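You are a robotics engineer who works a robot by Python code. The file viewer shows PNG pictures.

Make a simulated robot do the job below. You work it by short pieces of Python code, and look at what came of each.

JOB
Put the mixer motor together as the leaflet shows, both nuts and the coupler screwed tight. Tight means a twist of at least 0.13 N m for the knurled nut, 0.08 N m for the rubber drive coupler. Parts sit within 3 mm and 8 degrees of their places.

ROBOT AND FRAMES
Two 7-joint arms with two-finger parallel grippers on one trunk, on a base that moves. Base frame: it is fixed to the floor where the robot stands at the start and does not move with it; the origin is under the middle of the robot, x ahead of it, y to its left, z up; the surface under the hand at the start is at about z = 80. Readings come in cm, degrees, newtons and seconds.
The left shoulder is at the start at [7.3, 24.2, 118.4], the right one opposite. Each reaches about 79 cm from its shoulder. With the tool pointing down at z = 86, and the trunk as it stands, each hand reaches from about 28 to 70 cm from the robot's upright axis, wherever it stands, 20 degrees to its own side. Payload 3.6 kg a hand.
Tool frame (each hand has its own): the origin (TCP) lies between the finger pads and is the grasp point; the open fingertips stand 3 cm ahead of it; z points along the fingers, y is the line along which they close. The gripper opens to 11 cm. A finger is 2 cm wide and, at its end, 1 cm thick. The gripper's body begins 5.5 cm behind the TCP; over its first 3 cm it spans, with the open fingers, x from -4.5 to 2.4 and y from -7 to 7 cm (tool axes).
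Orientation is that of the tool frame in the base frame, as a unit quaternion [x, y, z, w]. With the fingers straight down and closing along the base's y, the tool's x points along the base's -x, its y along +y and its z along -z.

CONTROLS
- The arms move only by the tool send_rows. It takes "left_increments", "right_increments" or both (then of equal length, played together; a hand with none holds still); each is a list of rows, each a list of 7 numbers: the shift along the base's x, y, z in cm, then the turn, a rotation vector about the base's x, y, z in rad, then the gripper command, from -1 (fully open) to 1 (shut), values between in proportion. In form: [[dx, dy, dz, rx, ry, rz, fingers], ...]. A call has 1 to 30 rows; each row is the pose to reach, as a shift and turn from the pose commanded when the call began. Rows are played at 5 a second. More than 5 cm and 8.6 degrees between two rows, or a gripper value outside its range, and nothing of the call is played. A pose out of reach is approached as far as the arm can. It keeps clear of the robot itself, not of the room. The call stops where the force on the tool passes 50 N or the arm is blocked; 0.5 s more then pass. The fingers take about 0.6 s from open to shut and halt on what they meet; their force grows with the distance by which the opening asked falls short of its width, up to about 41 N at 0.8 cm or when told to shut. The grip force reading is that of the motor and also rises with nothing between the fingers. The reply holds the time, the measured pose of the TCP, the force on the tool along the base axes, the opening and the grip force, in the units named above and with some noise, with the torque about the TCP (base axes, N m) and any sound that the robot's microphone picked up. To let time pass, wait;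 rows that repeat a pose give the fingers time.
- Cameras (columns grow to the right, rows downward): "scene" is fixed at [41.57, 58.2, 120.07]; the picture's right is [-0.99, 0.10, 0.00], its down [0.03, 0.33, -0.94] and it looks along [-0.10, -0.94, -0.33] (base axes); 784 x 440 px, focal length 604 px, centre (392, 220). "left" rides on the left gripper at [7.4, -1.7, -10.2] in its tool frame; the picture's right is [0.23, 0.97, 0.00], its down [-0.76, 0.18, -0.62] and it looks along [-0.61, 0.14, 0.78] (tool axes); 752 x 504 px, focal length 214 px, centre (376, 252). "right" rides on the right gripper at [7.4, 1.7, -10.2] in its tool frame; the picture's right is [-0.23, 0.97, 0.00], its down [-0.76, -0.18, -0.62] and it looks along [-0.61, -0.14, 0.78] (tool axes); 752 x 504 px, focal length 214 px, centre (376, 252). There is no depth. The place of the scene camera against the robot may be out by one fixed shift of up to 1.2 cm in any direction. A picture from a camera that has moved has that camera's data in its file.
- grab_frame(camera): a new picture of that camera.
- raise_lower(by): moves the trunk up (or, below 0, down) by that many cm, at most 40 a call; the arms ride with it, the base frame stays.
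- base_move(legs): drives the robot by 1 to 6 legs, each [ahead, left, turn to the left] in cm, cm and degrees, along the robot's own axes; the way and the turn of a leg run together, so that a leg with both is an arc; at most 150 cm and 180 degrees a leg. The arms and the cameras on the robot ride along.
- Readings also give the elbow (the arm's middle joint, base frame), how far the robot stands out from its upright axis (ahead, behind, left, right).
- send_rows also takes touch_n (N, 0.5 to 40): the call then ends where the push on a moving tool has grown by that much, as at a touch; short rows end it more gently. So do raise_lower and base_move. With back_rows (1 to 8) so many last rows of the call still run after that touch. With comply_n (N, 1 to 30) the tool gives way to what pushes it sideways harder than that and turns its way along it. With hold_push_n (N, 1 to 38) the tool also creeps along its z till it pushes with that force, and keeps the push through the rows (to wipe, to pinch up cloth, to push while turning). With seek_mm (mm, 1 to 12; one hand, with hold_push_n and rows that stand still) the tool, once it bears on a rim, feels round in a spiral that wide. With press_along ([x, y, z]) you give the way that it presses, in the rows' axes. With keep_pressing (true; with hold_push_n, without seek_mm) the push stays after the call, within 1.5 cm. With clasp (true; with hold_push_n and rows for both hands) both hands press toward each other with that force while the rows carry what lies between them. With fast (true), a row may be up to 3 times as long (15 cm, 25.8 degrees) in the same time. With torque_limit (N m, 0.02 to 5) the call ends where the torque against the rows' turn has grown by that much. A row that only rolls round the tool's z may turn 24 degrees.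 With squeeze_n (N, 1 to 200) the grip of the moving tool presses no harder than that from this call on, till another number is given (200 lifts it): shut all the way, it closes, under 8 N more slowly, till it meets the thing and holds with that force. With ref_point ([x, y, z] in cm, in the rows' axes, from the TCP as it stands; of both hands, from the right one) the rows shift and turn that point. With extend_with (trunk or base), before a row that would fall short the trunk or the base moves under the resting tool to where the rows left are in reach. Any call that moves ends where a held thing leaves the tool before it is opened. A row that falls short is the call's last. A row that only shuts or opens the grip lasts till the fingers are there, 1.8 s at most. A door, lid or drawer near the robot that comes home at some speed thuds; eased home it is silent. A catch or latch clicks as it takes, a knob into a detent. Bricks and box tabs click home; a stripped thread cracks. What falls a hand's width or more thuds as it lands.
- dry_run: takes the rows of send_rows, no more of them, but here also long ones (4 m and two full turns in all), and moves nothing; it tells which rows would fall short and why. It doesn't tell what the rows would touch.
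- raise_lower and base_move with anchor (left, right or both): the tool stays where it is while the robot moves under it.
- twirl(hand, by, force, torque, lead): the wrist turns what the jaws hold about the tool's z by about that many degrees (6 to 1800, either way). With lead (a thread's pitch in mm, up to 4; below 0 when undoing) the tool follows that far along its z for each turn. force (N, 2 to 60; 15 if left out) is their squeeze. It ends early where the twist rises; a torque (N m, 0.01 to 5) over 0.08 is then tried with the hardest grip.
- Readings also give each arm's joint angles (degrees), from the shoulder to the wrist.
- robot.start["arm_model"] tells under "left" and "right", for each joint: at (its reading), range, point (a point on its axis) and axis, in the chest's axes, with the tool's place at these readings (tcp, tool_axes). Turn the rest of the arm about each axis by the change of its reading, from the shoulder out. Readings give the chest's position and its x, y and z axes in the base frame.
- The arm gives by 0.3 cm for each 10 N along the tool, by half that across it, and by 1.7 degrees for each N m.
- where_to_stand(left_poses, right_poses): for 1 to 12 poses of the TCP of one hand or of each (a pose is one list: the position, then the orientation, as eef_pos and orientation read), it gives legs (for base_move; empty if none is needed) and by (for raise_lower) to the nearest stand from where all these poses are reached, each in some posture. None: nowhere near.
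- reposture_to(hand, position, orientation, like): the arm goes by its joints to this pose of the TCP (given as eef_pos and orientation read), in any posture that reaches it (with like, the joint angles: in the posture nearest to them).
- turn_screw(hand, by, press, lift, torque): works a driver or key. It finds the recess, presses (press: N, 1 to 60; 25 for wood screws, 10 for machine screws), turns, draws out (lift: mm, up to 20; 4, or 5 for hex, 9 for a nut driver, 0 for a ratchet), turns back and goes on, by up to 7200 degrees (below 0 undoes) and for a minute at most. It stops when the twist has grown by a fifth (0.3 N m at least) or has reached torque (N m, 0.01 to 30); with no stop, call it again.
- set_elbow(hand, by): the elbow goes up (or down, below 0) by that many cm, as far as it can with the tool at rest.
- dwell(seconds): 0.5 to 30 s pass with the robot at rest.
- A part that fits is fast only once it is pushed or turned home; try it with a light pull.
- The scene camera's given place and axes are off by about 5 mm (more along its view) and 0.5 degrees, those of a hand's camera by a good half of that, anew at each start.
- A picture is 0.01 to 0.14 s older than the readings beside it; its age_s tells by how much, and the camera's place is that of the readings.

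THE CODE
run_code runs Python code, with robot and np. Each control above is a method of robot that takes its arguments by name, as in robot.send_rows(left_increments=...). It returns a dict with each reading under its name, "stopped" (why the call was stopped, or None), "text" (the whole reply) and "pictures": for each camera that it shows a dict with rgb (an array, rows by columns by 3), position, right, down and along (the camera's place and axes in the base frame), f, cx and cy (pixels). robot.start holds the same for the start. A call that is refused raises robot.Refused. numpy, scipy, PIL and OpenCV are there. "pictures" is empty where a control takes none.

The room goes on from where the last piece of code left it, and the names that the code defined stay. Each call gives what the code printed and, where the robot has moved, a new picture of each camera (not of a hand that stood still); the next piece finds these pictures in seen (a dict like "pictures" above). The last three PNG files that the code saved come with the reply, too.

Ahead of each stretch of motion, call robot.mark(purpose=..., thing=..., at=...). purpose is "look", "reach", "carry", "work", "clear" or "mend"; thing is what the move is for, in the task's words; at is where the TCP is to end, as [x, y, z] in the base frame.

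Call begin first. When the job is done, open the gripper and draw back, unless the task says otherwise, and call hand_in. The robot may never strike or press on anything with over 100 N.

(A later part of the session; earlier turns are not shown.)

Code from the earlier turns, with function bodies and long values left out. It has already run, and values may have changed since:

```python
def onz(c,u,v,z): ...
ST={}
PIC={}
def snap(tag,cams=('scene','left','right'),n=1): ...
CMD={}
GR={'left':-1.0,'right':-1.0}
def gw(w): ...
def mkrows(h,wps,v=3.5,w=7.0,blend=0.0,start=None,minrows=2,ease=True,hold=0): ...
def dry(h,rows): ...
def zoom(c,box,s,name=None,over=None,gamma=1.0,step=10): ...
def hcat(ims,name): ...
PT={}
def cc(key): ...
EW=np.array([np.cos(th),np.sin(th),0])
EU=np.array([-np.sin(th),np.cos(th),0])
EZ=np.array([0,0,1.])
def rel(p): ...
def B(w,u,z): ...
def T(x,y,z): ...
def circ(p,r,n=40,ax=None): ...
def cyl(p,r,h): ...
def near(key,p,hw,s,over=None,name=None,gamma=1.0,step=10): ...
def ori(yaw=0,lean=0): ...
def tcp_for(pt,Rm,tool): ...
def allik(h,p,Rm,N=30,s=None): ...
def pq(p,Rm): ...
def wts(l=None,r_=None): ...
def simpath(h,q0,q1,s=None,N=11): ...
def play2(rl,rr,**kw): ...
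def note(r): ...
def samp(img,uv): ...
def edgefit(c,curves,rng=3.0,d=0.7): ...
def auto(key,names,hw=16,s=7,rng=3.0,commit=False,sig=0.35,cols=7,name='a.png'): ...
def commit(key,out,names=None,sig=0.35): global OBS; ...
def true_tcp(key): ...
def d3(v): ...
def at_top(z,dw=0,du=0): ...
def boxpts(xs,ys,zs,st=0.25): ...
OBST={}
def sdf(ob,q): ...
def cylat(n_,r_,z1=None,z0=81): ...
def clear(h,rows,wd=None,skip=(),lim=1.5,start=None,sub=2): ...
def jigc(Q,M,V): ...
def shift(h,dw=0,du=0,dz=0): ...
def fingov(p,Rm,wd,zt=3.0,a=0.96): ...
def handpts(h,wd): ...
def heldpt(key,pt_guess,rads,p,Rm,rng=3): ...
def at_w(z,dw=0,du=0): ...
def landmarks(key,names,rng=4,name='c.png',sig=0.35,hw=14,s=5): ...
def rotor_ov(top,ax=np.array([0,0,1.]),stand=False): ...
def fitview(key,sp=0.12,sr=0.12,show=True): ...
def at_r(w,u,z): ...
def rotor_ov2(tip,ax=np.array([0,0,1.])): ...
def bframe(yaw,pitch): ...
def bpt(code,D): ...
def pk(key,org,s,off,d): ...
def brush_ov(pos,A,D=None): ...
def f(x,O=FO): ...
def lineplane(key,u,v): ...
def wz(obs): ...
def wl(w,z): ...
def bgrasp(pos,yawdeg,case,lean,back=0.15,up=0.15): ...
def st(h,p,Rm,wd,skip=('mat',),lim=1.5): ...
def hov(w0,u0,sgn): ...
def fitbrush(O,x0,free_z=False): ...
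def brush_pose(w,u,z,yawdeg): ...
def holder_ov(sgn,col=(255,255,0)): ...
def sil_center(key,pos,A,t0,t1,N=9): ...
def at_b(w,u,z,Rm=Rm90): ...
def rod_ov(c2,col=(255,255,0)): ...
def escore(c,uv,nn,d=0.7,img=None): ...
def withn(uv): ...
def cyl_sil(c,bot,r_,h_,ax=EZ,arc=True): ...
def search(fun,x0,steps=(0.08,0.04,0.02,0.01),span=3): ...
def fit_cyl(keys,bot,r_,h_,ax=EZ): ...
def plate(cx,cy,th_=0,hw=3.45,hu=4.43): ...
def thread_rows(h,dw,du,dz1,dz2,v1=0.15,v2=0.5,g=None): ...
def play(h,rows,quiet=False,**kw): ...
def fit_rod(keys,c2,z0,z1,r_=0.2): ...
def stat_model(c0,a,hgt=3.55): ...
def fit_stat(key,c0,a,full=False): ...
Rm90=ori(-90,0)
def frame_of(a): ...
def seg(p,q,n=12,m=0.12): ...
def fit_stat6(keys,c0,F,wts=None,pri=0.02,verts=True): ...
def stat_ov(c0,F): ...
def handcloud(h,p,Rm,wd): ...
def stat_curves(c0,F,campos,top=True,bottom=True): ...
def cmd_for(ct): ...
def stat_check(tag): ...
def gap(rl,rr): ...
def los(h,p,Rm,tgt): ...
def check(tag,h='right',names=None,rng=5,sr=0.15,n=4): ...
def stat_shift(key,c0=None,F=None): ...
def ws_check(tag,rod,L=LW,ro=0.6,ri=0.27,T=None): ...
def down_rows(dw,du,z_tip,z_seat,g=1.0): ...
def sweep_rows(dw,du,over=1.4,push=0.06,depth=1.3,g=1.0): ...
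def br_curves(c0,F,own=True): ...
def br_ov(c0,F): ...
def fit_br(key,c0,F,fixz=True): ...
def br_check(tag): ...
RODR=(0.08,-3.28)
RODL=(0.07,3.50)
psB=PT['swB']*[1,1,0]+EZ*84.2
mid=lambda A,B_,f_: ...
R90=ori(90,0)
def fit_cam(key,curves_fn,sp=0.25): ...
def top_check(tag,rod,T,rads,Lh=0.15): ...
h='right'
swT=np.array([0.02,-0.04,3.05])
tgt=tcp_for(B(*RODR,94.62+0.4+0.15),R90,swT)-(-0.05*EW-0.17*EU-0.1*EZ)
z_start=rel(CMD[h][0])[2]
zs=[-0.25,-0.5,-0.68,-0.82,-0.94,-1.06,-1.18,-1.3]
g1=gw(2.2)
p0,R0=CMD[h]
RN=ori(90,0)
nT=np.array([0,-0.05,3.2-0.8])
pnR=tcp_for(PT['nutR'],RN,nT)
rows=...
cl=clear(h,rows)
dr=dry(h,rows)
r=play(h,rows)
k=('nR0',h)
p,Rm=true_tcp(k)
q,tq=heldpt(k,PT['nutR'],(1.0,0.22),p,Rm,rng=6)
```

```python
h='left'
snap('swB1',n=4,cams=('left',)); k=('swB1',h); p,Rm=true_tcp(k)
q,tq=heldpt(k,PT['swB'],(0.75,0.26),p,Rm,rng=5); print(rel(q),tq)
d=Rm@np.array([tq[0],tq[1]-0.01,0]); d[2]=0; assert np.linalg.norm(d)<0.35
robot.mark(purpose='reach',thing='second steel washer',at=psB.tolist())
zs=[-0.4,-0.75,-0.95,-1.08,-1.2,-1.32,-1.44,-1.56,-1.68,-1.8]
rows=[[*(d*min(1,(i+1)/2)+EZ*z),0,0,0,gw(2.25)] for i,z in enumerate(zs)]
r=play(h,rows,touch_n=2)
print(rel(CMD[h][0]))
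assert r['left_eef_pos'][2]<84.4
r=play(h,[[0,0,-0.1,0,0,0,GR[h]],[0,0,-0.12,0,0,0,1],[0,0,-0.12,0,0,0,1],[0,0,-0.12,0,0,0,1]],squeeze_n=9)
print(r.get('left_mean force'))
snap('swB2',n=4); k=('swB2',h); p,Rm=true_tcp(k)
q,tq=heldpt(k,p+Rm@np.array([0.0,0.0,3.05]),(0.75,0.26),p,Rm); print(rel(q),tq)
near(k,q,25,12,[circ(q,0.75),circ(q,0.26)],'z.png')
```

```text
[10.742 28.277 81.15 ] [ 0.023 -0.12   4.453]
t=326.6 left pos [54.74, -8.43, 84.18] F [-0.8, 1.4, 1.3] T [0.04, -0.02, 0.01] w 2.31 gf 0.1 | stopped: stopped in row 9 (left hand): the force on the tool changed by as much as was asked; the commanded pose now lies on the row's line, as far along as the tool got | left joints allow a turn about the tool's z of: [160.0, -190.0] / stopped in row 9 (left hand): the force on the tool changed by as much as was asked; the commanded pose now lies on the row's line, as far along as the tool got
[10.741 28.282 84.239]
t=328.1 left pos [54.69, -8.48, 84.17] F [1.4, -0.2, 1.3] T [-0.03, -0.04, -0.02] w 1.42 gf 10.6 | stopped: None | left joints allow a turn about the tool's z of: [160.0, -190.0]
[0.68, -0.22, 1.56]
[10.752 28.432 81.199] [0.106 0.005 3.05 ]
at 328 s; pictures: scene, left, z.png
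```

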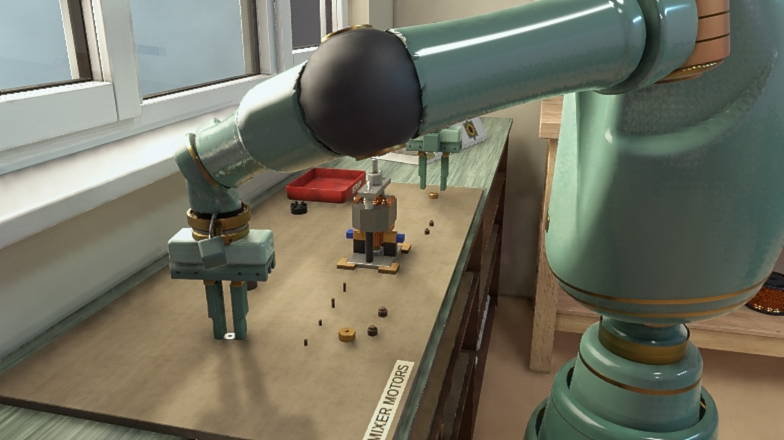

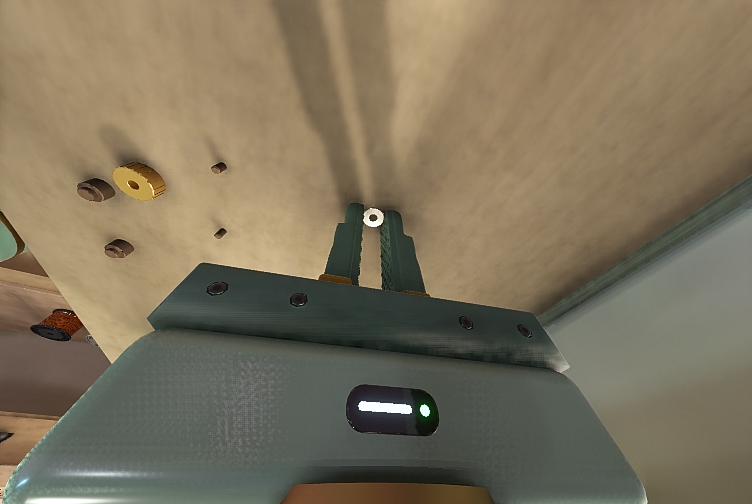

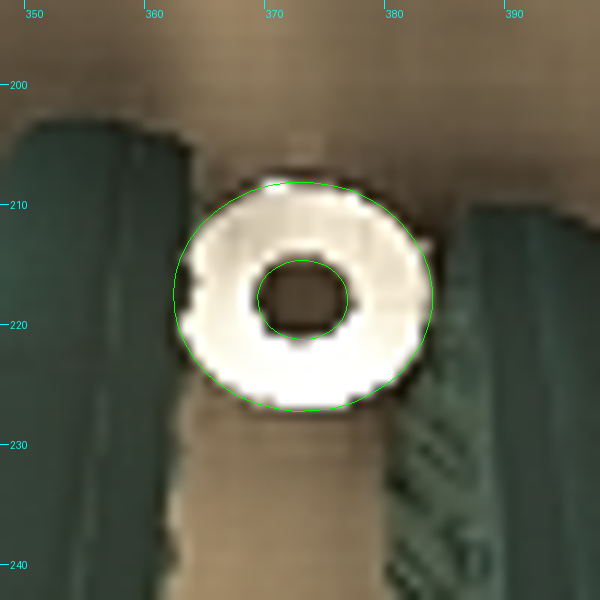

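```python
h='left'
swT=np.array([0.10,0.005,3.05])
tgt=tcp_for(B(*RODL,94.62+0.4+0.15),Rm90,swT)-(0.08*EW+0.08*EU-0.03*EZ)
p0,R0=CMD[h]; w_,u_,z_=rel(tgt)
rows=mkrows(h,[(p0+EZ*2.5,R0,1),(B(3.5,13,92),ori(-86,0),1),(B(w_+0.8,u_+3.6,z_+0.7),Rm90,1),(tgt+EZ*0.7,Rm90,1),(tgt,Rm90,1)],v=1.7,blend=0.9,hold=3)
cl=clear(h,rows,wd=1.45); print(len(rows),cl); dr=dry(h,rows); print(dr); assert 'every row' in dr and all(c_[0]>0.5 or c_[2]<1.5 for c_ in cl)
robot.mark(purpose='carry',thing='second steel washer onto the left tie rod',at=tcp_for(B(*RODL,93.41),Rm90,swT).tolist())
r=play(h,rows)
if not r['stopped']: k,p,Rm,q=top_check('swB3',RODL,swT,(0.75,0.26))
```

```text
26 [(-0.09, ('mat', 'tip'), 0.0), (0.59, ('rodL', 'tip'), 26.0), (1.1, ('bossP', 'tip'), 23.0)]
every row is in reach
t=333.4 left pos [36.14, -28.45, 98.38] F [-0.7, 0.4, -0.1] T [0.0, -0.01, 0.0] w 1.42 gf 10.6 | stopped: None | left joints allow a turn about the tool's z of: [230.0, -190.0]
camera shift [-0.04  0.03 -0.05]
tcp [-0.16  3.42 98.29] bias [-0.143  0.1    0.042]
held top [-0.172  3.558 95.241] [ 0.158 -0.022  3.05 ] to go [ 0.242 -0.058]
at 333 s; pictures: scene, left, z.png
```

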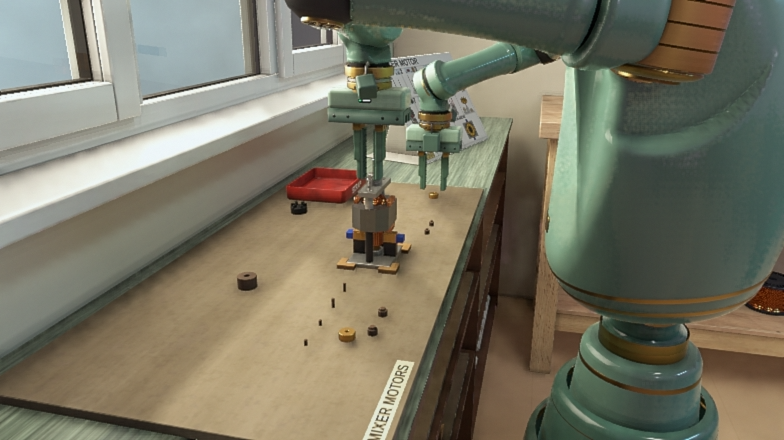

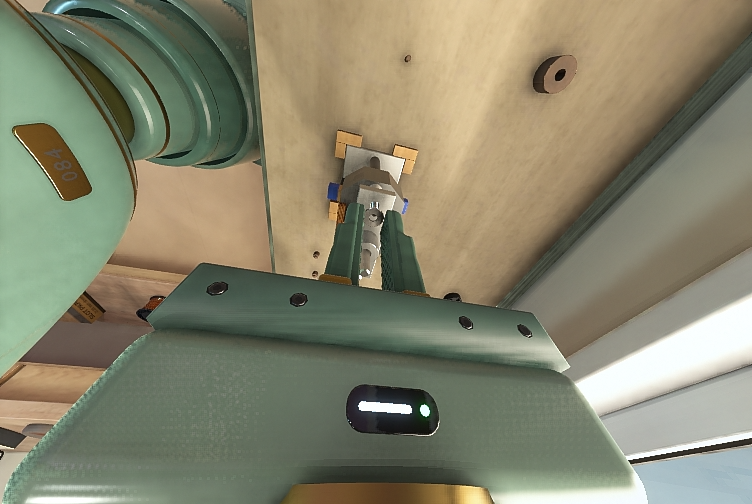

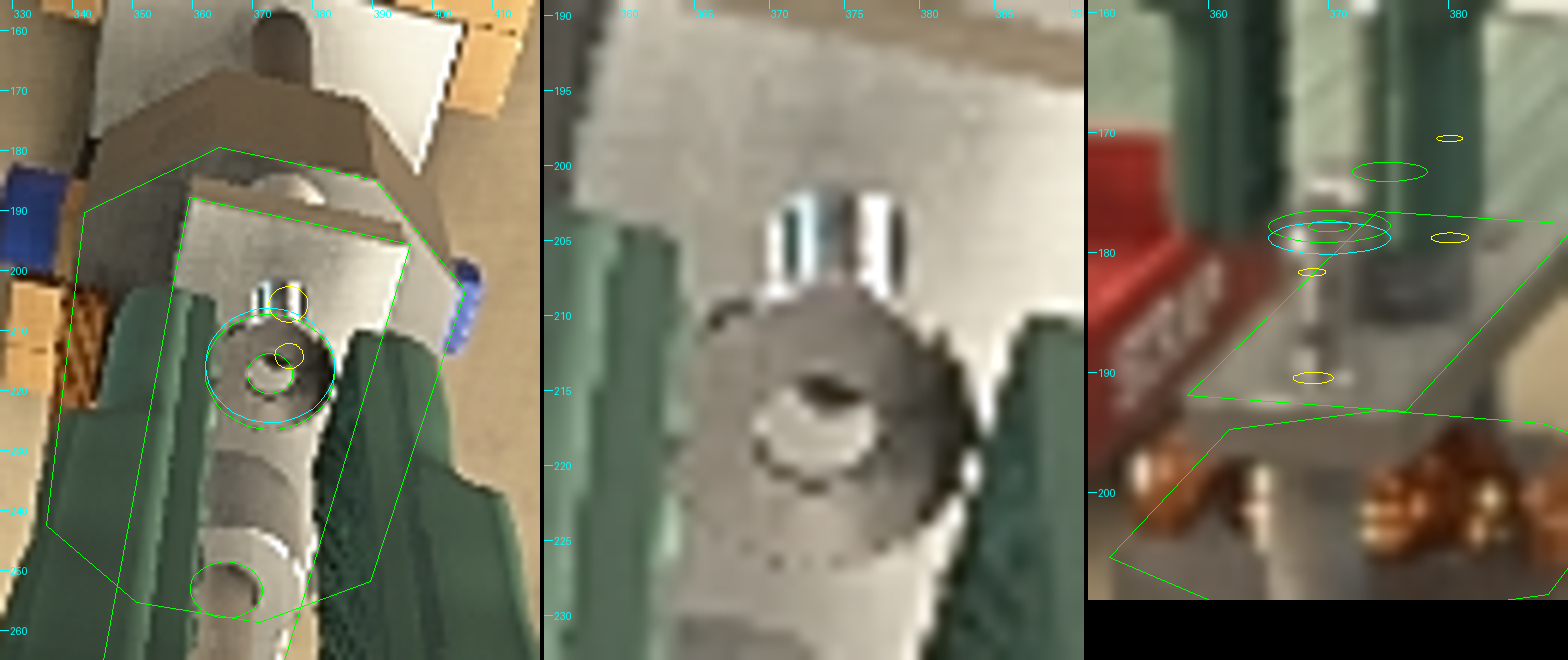

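```python
z_start=rel(CMD[h][0])[2]
zs=[0,0,-0.15,-0.3,-0.42,-0.54,-0.66,-0.78,-0.95]
rows=[[*(0.11*EW-0.03*EU+z*EZ),0,0,0,1] for z in zs]
r=play(h,rows,touch_n=2)
print(rel(CMD[h][0]), rel(CMD[h][0])[2]-z_start)
k,p,Rm,q=top_check('swB4',RODL,swT,(0.75,0.26))
```

```text
t=335.4 left pos [36.19, -28.46, 97.79] F [-1.2, 1.3, 1.6] T [0.02, 0.02, -0.02] w 1.42 gf 10.6 | stopped: stopped in row 8 (left hand): the force on the tool changed by as much as was asked; the commanded pose now lies on the row's line, as far along as the tool got | left joints allow a turn about the tool's z of: [230.0, -190.0] / stopped in row 8 (left hand): the force on the tool changed by as much as was asked; the commanded pose now lies on the row's line, as far along as the tool got
[ 0.041  3.298 97.785] -0.4646822002022475
camera shift [ 0.04  0.04 -0.03]
tcp [ 0.08  3.34 97.76] bias [ 0.04  0.04 -0.03]
held top [ 0.108  3.469 94.705] [0.143 0.017 3.05 ] to go [-0.038  0.031]
at 335 s; pictures: scene, left, z.png
```

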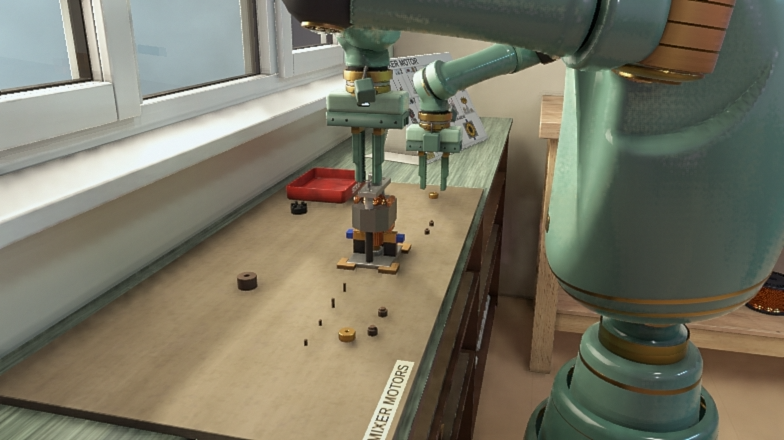

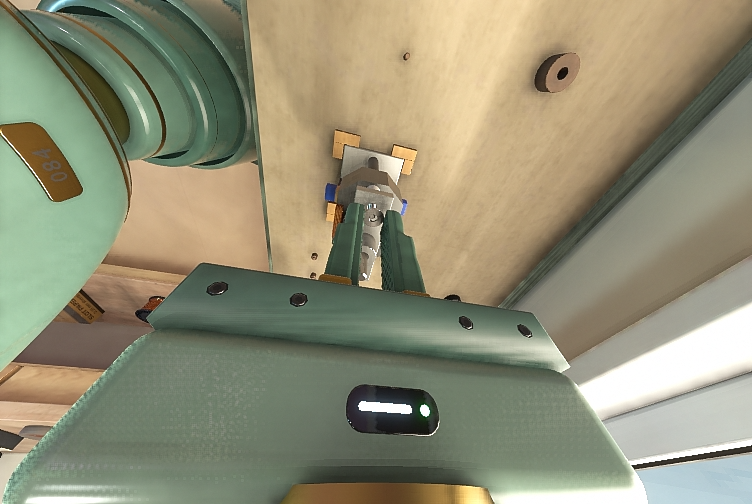

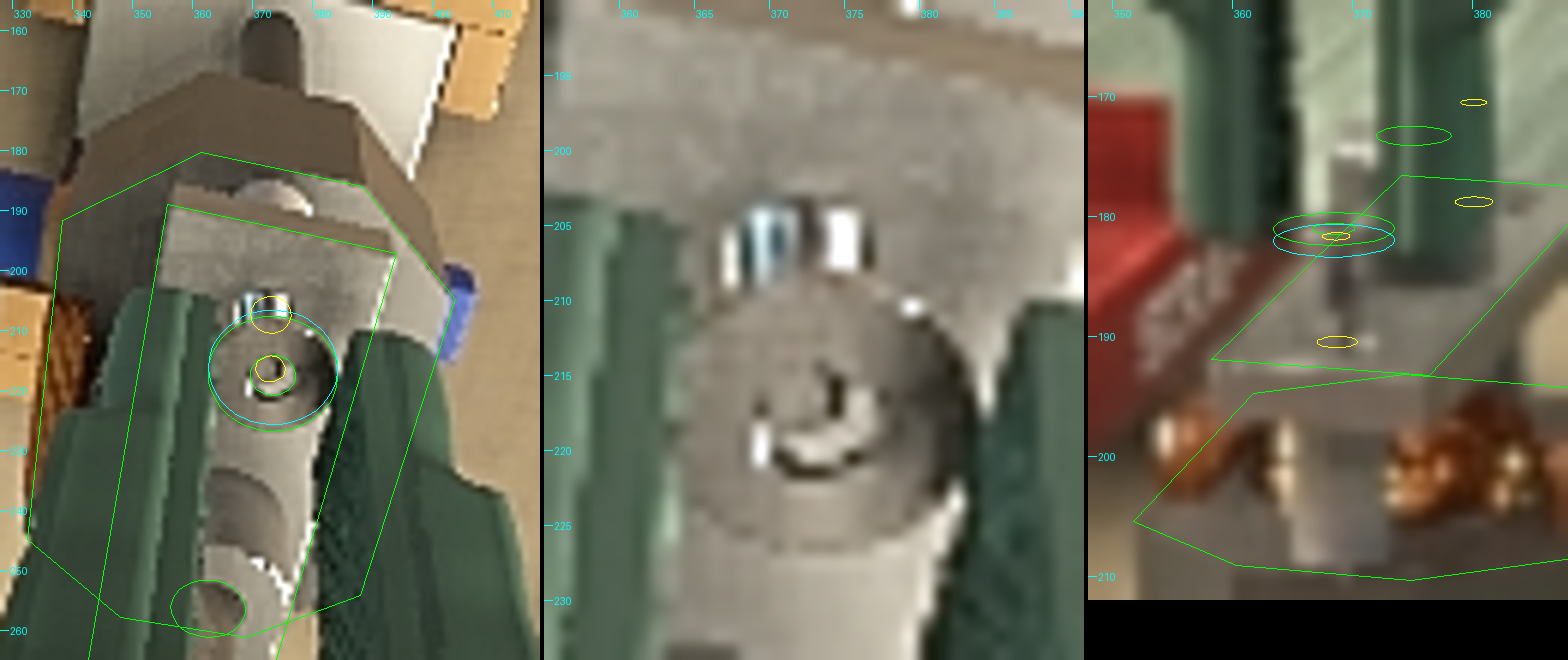

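```python
z_start=rel(CMD[h][0])[2]
pts=[(-0.04,0.02,0),(-0.08,0.04,-0.02),(-0.08,0.04,-0.08),(-0.08,0.04,-0.18),(-0.08,0.04,-0.32),(-0.08,0.04,-0.55),(-0.08,0.04,-0.8),(-0.08,0.04,-1.0),(-0.08,0.04,-1.13),(-0.08,0.04,-1.25),(-0.08,0.04,-1.37),(-0.08,0.04,-1.5),(-0.08,0.04,-1.62)]
r=play(h,[[*(a*EW+b*EU+c*EZ),0,0,0,1] for a,b,c in pts],touch_n=3)
print(rel(CMD[h][0]), rel(CMD[h][0])[2]-z_start)
k,p,Rm,q=top_check('swB5',RODL,swT,(0.75,))
```

```text
t=338.5 left pos [36.3, -28.26, 96.54] F [-0.5, 0.3, 2.6] T [0.07, 0.0, -0.01] w 1.42 gf 9.9 | stopped: stopped in row 13 (left hand): the force on the tool changed by as much as was asked; the commanded pose now lies on the row's line, as far along as the tool got | left joints allow a turn about the tool's z of: [230.0, -190.0] / stopped in row 13 (left hand): the force on the tool changed by as much as was asked; the commanded pose now lies on the row's line, as far along as the tool got
[-0.1    3.408 96.512] -1.2737630167255531
camera shift [ 0.07  0.02 -0.08]
tcp [-0.03  3.43 96.43] bias [ 0.07  0.02 -0.08]
held top [ 0.03   3.45  93.381] [0.037 0.047 3.05 ] to go [0.04 0.05]
at 338 s; pictures: scene, left, z.png
```

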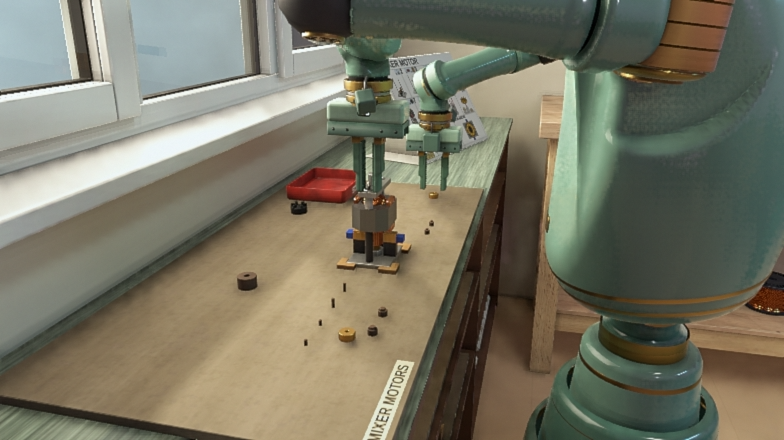

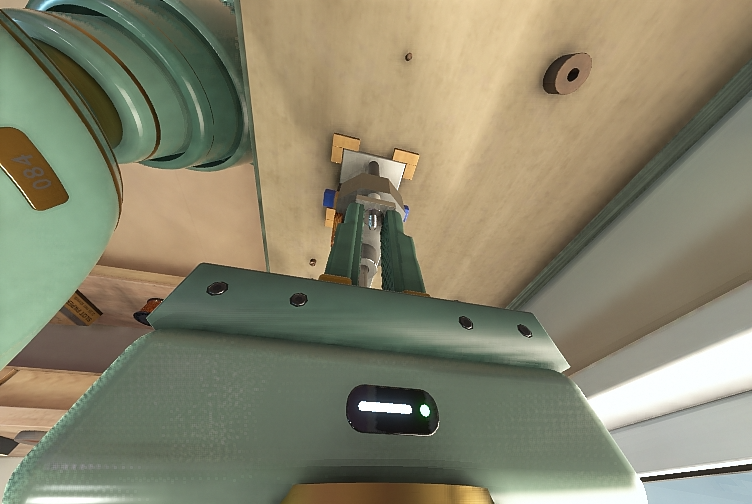

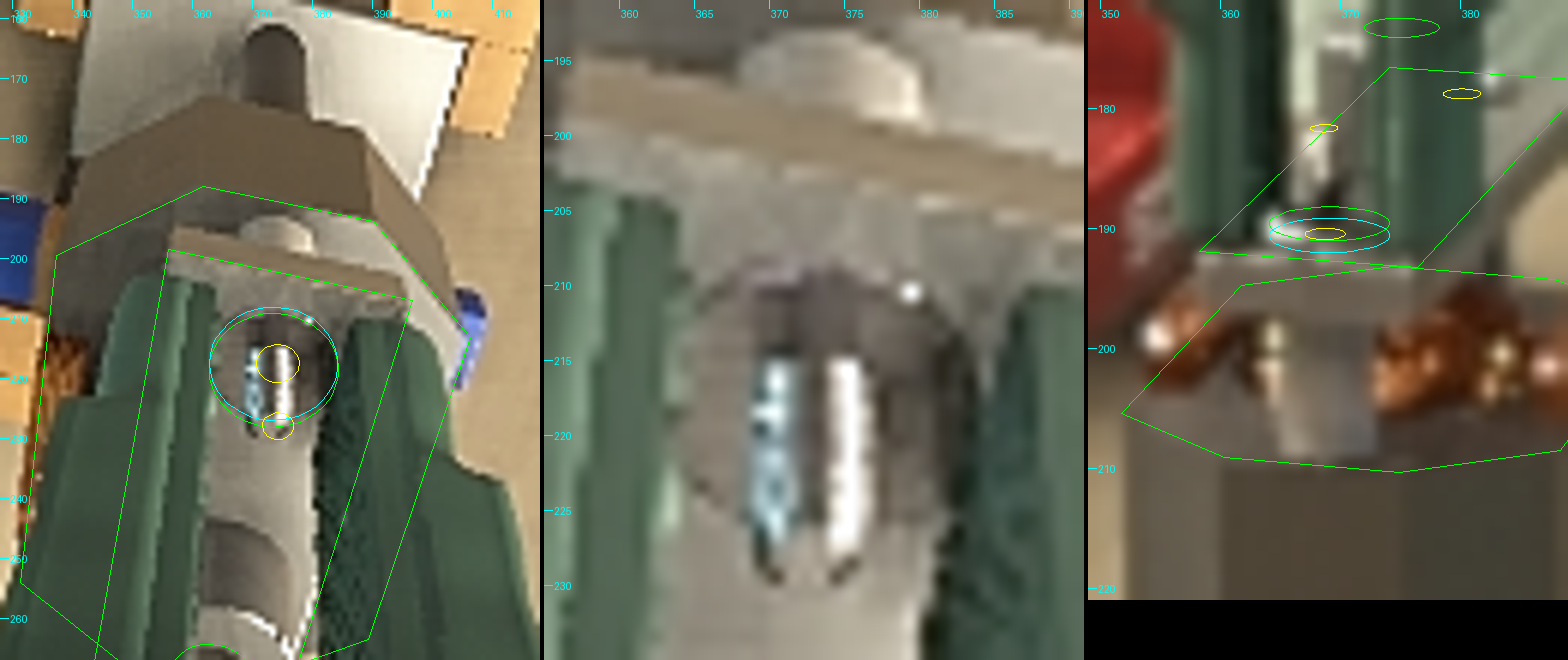

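```python
h='left'
cs=cc(('swB5','scene')); kn=onz(cs,372.3,333.5,81.0); print(rel(kn),rel(PT['nutL']))
c=cc(('swB0','left')); print(rel(onz(c,113,179,82.1)))
c=cc(('st3','left')); print(rel(onz(c,366.5,128.5,82.1)))
for uv in[(320.3,325),(305.5,345.5)]: print(rel(onz(cs,*uv,81.0)))
OBST['knob2']=('cyl',*rel(kn)[:2],0.7,81,82.15)
OBST['pegC']=('cyl',*rel(onz(cs,320.3,325,81.0))[:2],0.2,81,81.9); OBST['pegD']=('cyl',*rel(onz(cs,305.5,345.5,81.0))[:2],0.2,81,81.9)
nTL=np.array([0,0.0,3.2-0.8])
for yaw in(-10,-25,-45,-70,-90,-110,-135):
    Rn=ori(yaw,0); pn=tcp_for(PT['nutL'],Rn,nTL); gs=GR[h]; GR[h]=gw(2.9)
    print(yaw,[c_ for c_ in clear(h,mkrows(h,[(pn,Rn,gw(2.9))],start=(pn+EZ*1,Rn)),start=(pn+EZ*1,Rn),lim=1.5,skip=('mat','nutL'))]); GR[h]=gs
```

```text
[-5.844 23.412 81.   ] [-3.19  25.327 81.968]
[-5.453 24.236 82.1  ]
[-5.917 23.507 82.1  ]
[ 1.109 22.95  81.   ]
[ 1.121 28.046 81.   ]
-10 [(0.48, ('knob2', 'tip'), 0.0)]
-25 [(-0.09, ('knob2', 'tip'), 0.5)]
-45 [(0.03, ('knob2', 'tip'), 0.5)]
-70 [(-0.05, ('knob2', 'tip'), 0.5)]
-90 [(0.13, ('knob2', 'tip'), 3.0)]
-110 [(0.91, ('knob2', 'tip'), 3.0)]
-135 []
at 338 s; pictures: none, as the robot has not moved
```

```python
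h='left'
g1=gw(2.2)
robot.mark(purpose='clear',thing='steel washer on the left tie rod',at=(CMD[h][0]+EZ*2.6).tolist())
r=play(h,[[0,0,0.05,0,0,0,g1]]*2)
p0,R0=CMD[h]
RNL=ori(-118,0); pnL=tcp_for(PT['nutL'],RNL,nTL)
rows=mkrows(h,[(p0+EZ*2.4,R0,g1),(B(-0.8,9,98.5),ori(-97,0),gw(3.0)),(pnL+EZ*6,RNL,gw(3.0)),(pnL+EZ*1.7,RNL,gw(3.0))],v=2.8,blend=0.6,hold=3)
cl=clear(h,rows); print(len(rows),cl); dr=dry(h,rows); print(dr); assert 'every row' in dr
robot.mark(purpose='reach',thing='first knurled nut',at=pnL.tolist())
r=play(h,rows)
snap('nL0',n=4); k=('nL0',h); p,Rm=true_tcp(k)
q,tq=heldpt(k,PT['nutL'],(1.0,0.22),p,Rm,rng=6); print(rel(q),tq)
hcat([zoom(PIC['nL0','scene'],(352,160,396,205),12,gamma=0.8),near(k,q,40,7,cyl(q,1.0,0.95)+[circ(q,0.22)])],'z.png')
```

```text
t=339.0 left pos [36.25, -28.27, 96.55] F [0.7, 0.8, 1.2] T [0.04, -0.01, 0.03] w 2.17 gf 0.0 | stopped: None | left joints allow a turn about the tool's z of: [230.0, -190.0]
16 [(0.05, ('bridge', 'tip'), 0.0), (0.7, ('rodL', 'tip'), 0.0), (0.95, ('wsL', 'tip'), 0.0), (1.03, ('nutL', 'tip'), 16.0), (1.28, ('bossP', 'tip'), 1.0), (1.34, ('knob2', 'tip'), 13.0), (1.43, ('rodL', 'fing'), 0.0), (1.46, ('bossP', 'fing'), 0.0)]
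every row is in reach
t=342.3 left pos [40.66, -6.62, 85.83] F [0.2, 0.2, -0.9] T [0.03, 0.02, 0.01] w 3.00 gf 0.1 | stopped: None | left joints allow a turn about the tool's z of: [140.0, -200.0]
[-3.242 25.332 81.968] [ 0.016 -0.066  3.978]
at 342 s; pictures: scene, left, z.png
```

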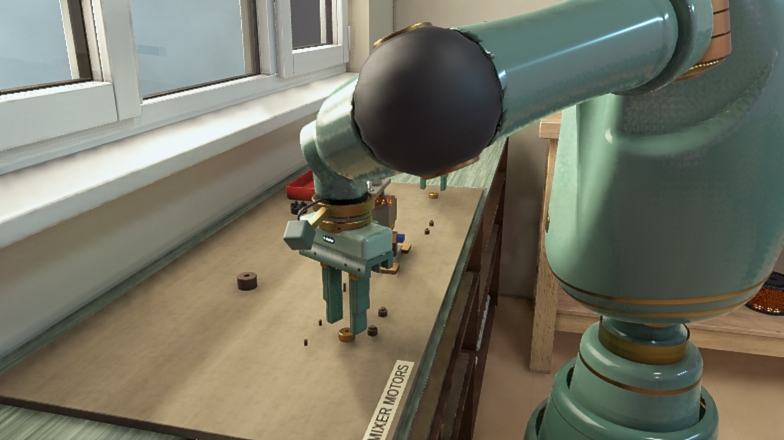

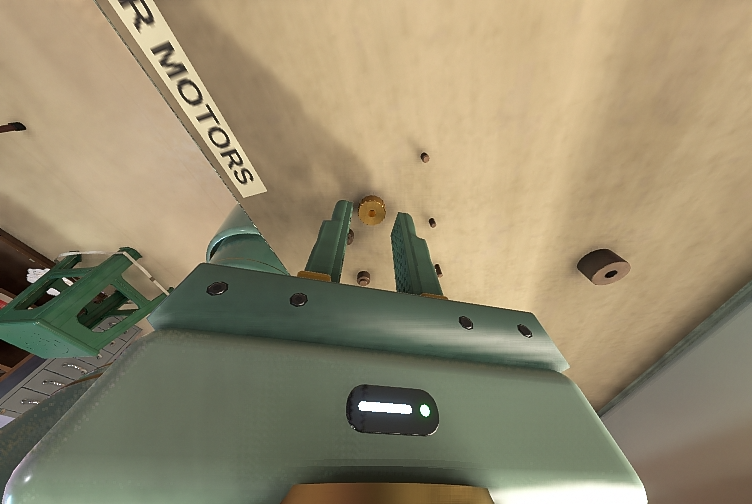

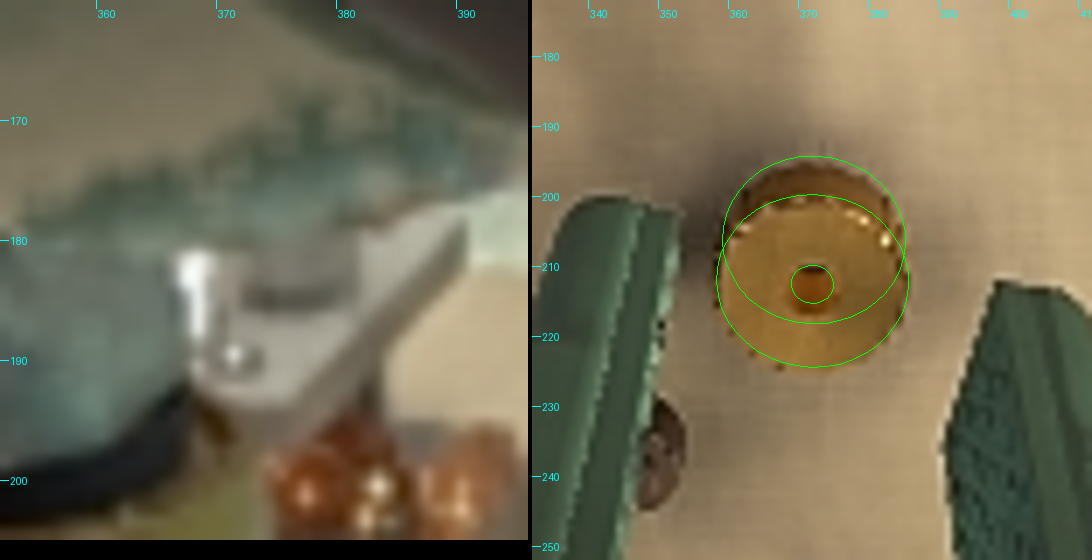

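```python
h='left'
d=Rm@np.array([-0.03,-0.07,0]); d[2]=-1.55
r=play(h,mkrows(h,[(CMD[h][0]+d,None,gw(2.8))],v=0.6,hold=1),touch_n=4)
r=play(h,[[0,0,0,0,0,0,1]]*3,squeeze_n=20)
snap('nL1',n=6); k=('nL1',h); p,Rm=true_tcp(k)
q,tq=heldpt(k,p+Rm@np.array([0,0,2.42]),(0.97,0.24),p,Rm); print(rel(q),tq,rel(p))
near(k,q,25,14,cyl(q,0.97,0.95)+[circ(q,0.24)],'z.png',gamma=0.8)
```

```text
t=344.6 left pos [40.56, -6.48, 84.57] F [0.7, 0.0, 0.1] T [-0.03, 0.0, 0.03] w 2.84 gf 0.0 | stopped: None | left joints allow a turn about the tool's z of: [140.0, -200.0]
t=345.8 left pos [40.56, -6.53, 84.53] F [-0.6, -0.3, -0.3] T [-0.01, 0.0, 0.01] w 1.87 gf 18.9 | stopped: None | left joints allow a turn about the tool's z of: [140.0, -200.0]
[-3.227 25.247 81.954] [-0.123  0.02   2.42 ] [-3.178 25.355 84.374]
at 346 s; pictures: scene, left, z.png
```

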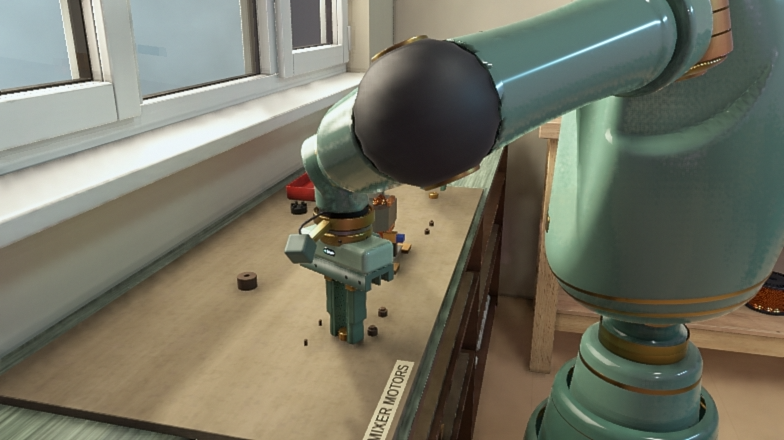

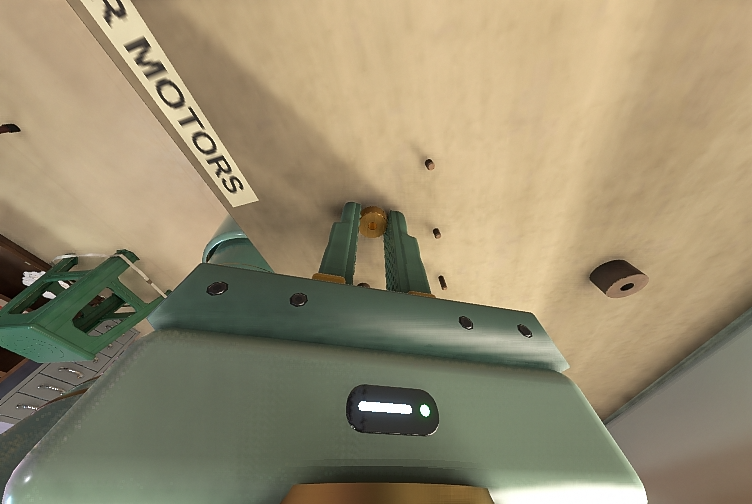

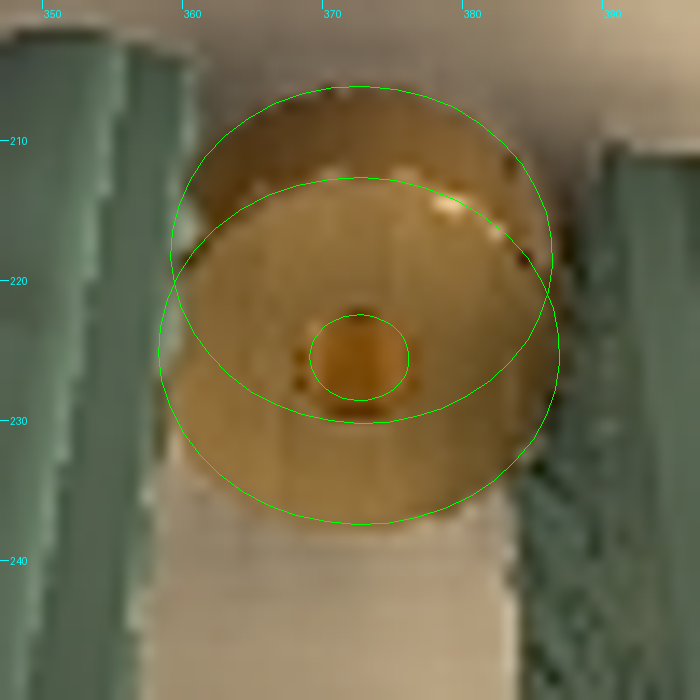

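```python
h='left'
nT=np.array([-0.13,0.02,2.42]); LN=0.95
del OBST['nutL']; LM=('stand',)
RODL=(0.03,3.50)
Y0=-42; Rn0=ori(Y0,0)
tgt=tcp_for(B(*RODL,94.62+0.6+LN),Rn0,nT)-(0.0*EW+0.05*EU+0.05*EZ)
p0,R0=CMD[h]; w_,u_,z_=rel(tgt)
rows=mkrows(h,[(p0+EZ*2.5,R0,1),(B(-1.5,13,92.5),ori(-75,0),1),(B(w_-0.4,u_+3.6,z_+0.6),ori(-50,0),1),(tgt+EZ*0.6,Rn0,1),(tgt,Rn0,1)],v=1.9,blend=0.9,hold=3)
cl=clear(h,rows,wd=1.9); print(len(rows),cl); dr=dry(h,rows); print(dr); assert 'every row' in dr and all(c_[0]>0.3 or c_[2]<1.5 for c_ in cl)
robot.mark(purpose='carry',thing='first knurled nut onto the left tie rod',at=tcp_for(B(*RODL,94.55+LN),Rn0,nT).tolist())
r=play(h,rows)
if not r['stopped']: k,p,Rm,q=top_check('nL2',RODL,nT,(0.97,0.27),Lh=LN)
```

```text
21 [(0.32, ('mat', 'tip'), 0.0), (0.36, ('bossP', 'tip'), 21.0), (0.96, ('rodL', 'tip'), 18.0), (0.97, ('shaft', 'tip'), 21.0), (1.03, ('shaft', 'fing'), 18.0), (1.06, ('knob2', 'tip'), 1.5)]
every row is in reach
t=350.1 left pos [36.3, -28.38, 98.47] F [-0.3, -0.4, -0.5] T [-0.04, 0.01, -0.01] w 1.87 gf 18.2 | stopped: None | left joints allow a turn about the tool's z of: [280.0, -150.0]
camera shift [-0.02  0.02 -0.08]
tcp [ 0.03  3.46 98.48] bias [ 0.11  -0.059 -0.059]
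held top [ 0.182  3.365 96.061] [-0.182  0.038  2.42 ] to go [-0.152  0.135]
at 350 s; pictures: scene, left, z.png
```

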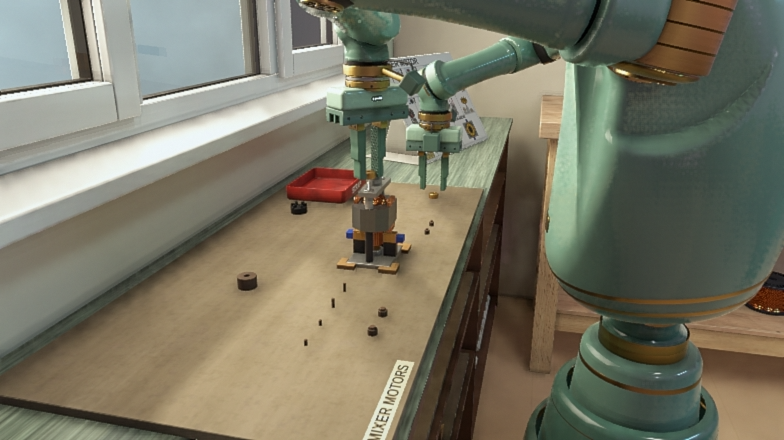

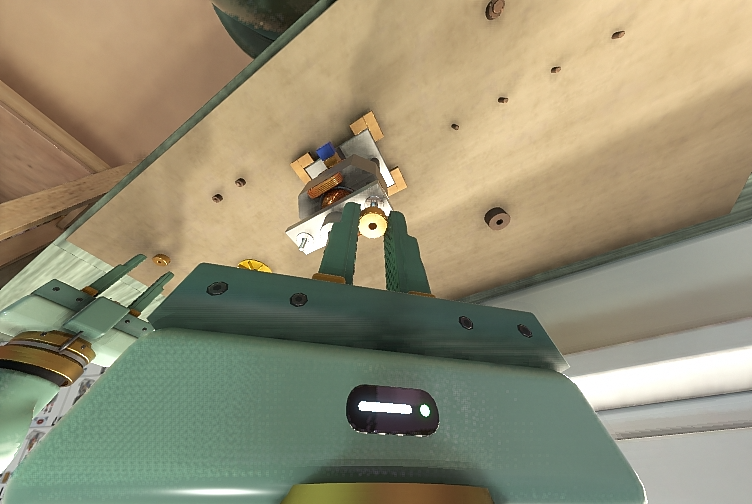

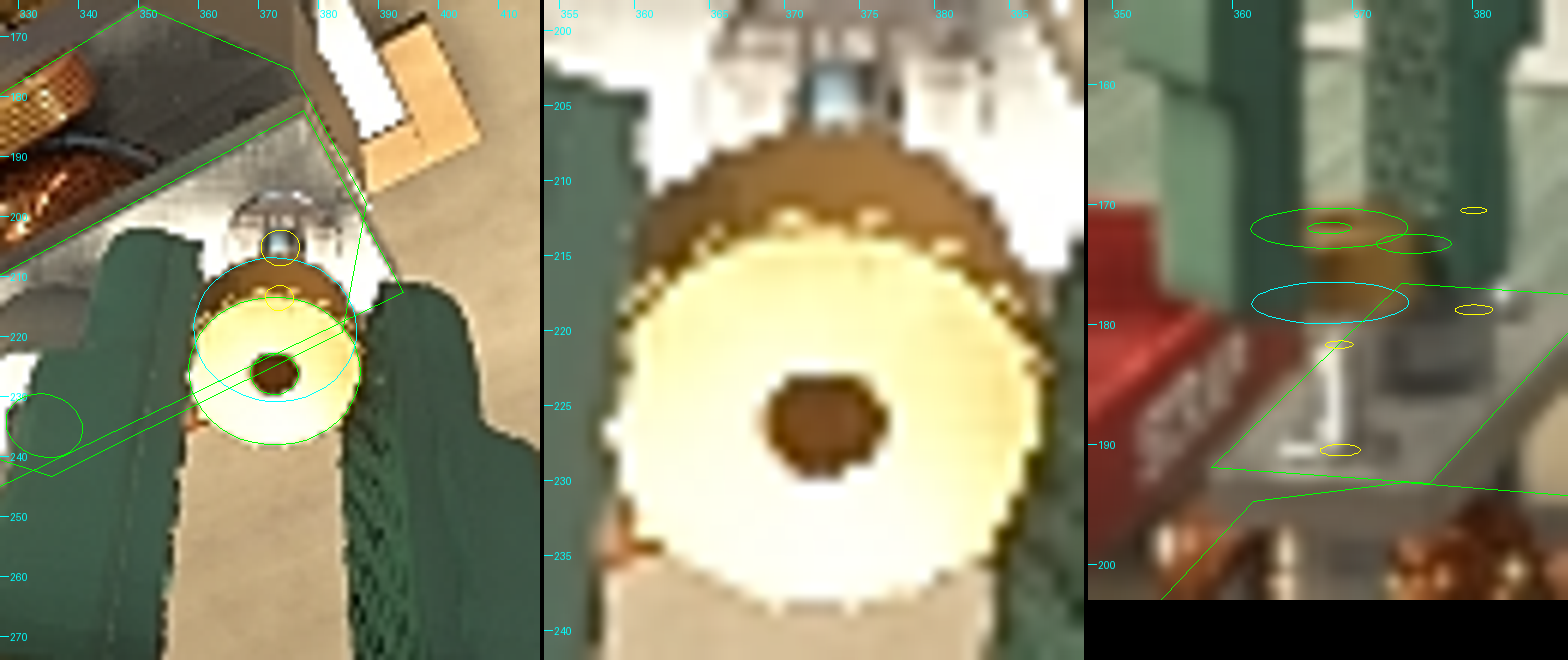

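```python
z_start=rel(CMD[h][0])[2]; m0=ST['left_eef_pos'][2]
zs=[0,0,-0.15,-0.3,-0.42,-0.52,-0.62,-0.72,-0.82,-0.92,-1.02,-1.12,-1.25]
rows=[[*(-0.09*EW+0.15*EU+z*EZ),0,0,0,1] for z in zs]
r=play(h,rows,touch_n=2)
print(rel(CMD[h][0]), rel(CMD[h][0])[2]-z_start, r['left_eef_pos'][2]-m0)
k,p,Rm,q=top_check('nL3',RODL,nT,(0.97,0.27),Lh=LN)
```

```text
t=352.4 left pos [36.18, -28.12, 97.89] F [0.4, -0.5, 0.3] T [-0.05, 0.0, 0.02] w 1.87 gf 18.1 | stopped: stopped in row 9 (left hand): the force on the tool changed by as much as was asked; the commanded pose now lies on the row's line, as far along as the tool got | left joints allow a turn about the tool's z of: [280.0, -140.0] / stopped in row 9 (left hand): the force on the tool changed by as much as was asked; the commanded pose now lies on the row's line, as far along as the tool got
[-0.007  3.55  97.897] -0.6432815000765544 -0.5799999999999983
camera shift [-0.07  0.06 -0.06]
tcp [-0.08  3.61 97.84] bias [-0.07  0.06 -0.06]
held top [ 0.078  3.515 95.417] [-0.182  0.038  2.42 ] to go [-0.048 -0.015]
at 352 s; pictures: scene, left, z.png
```

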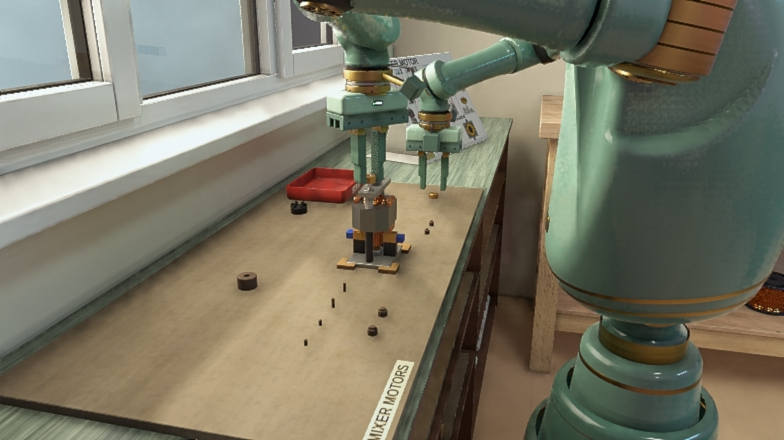

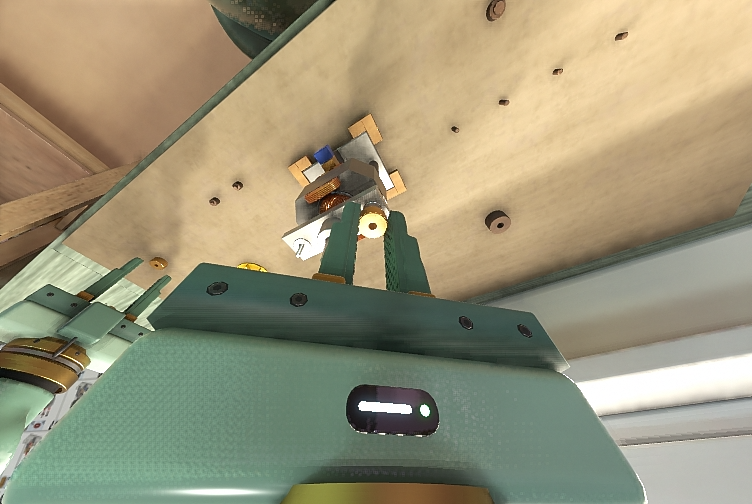

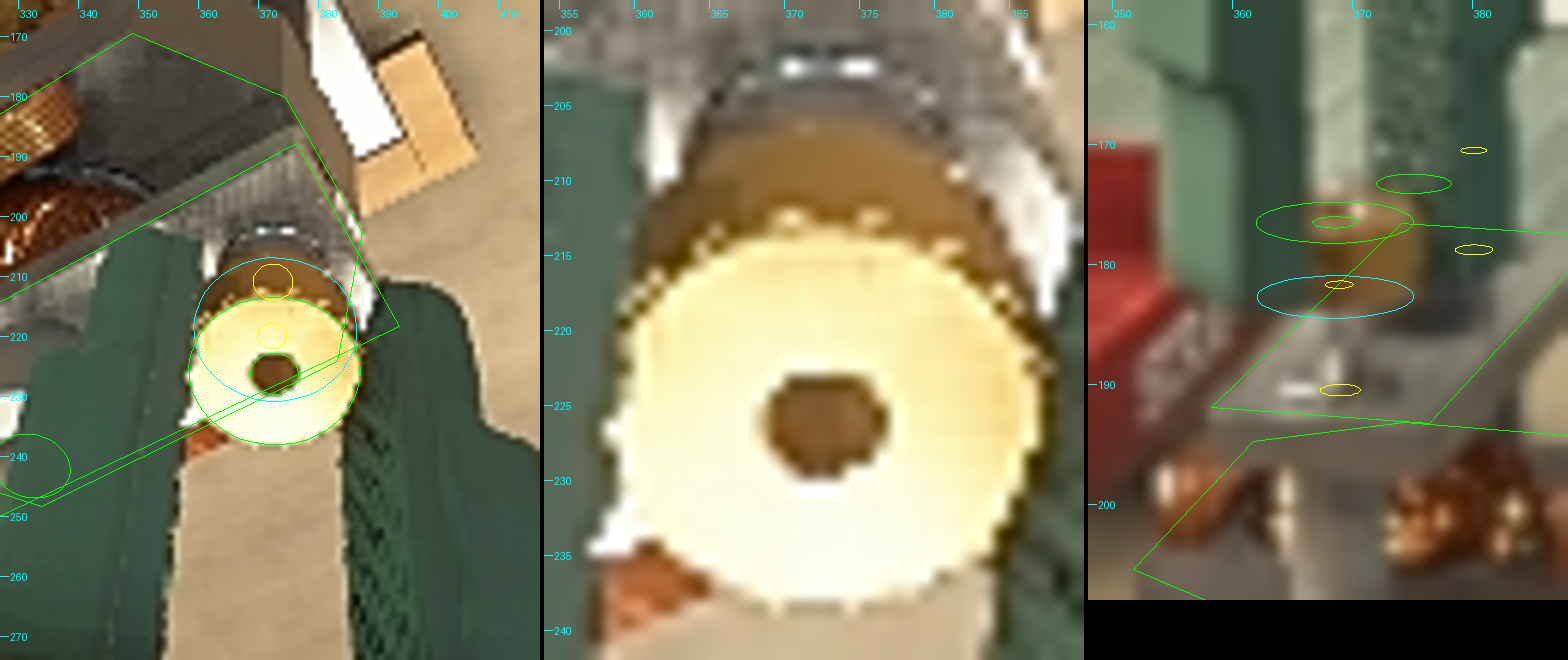

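```python
c=cc(k); xh=Rm[:,0]*[1,1,0]
wq=onz(c,372.6,202.3,93.41)-xh*0.75; nq=onz(c,372.5,206.0,94.62)-xh*0.97; print(rel(wq),rel(nq),d3(wq-nq))
z_start=rel(CMD[h][0])[2]; m0=ST['left_eef_pos'][2]
dw,du=0.085,-0.075
pts=[(0,0,-0.04)]+[(dw*f_,du*f_,-0.06) for f_ in(0.4,0.8,1.2,1.5)]+[(dw*1.5,du*1.5,-0.08),(dw*1.15,du*1.15,-0.14)]+[(dw,du,z) for z in(-0.22,-0.3,-0.38,-0.46,-0.56,-0.68,-0.8)]
r=play(h,[[*(a*EW+b*EU+c_*EZ),0,0,0,1] for a,b,c_ in pts],touch_n=4)
print(rel(CMD[h][0]), rel(CMD[h][0])[2]-z_start, r['left_eef_pos'][2]-m0)
k,p,Rm,q=top_check('nL4',RODL,nT,(0.97,0.27),Lh=LN)
hcat([zoom(PIC[t,'scene'],(355,165,390,200),14,gamma=0.8,step=5) for t in('nL2','nL3','nL4')],'z2.png')
```

```text
[-0.091  3.391 93.41 ] [-0.182  3.395 94.62 ] [ 0.091 -0.004 -1.21 ]
t=355.5 left pos [36.16, -28.15, 97.14] F [0.2, 1.1, -1.7] T [0.0, -0.02, 0.0] w 1.88 gf 18.2 | stopped: None | left joints allow a turn about the tool's z of: [280.0, -140.0]
[ 0.078  3.475 97.097] -0.7999999999999972 -0.75
camera shift [-0.08 -0.07 -0.07]
tcp [-0.03  3.54 97.1 ] bias [-0.104  0.069 -0.001]
held top [ 0.141  3.437 94.676] [-0.199  0.035  2.42 ] to go [-0.111  0.063]
at 356 s; pictures: scene, left, z.png, z2.png
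```

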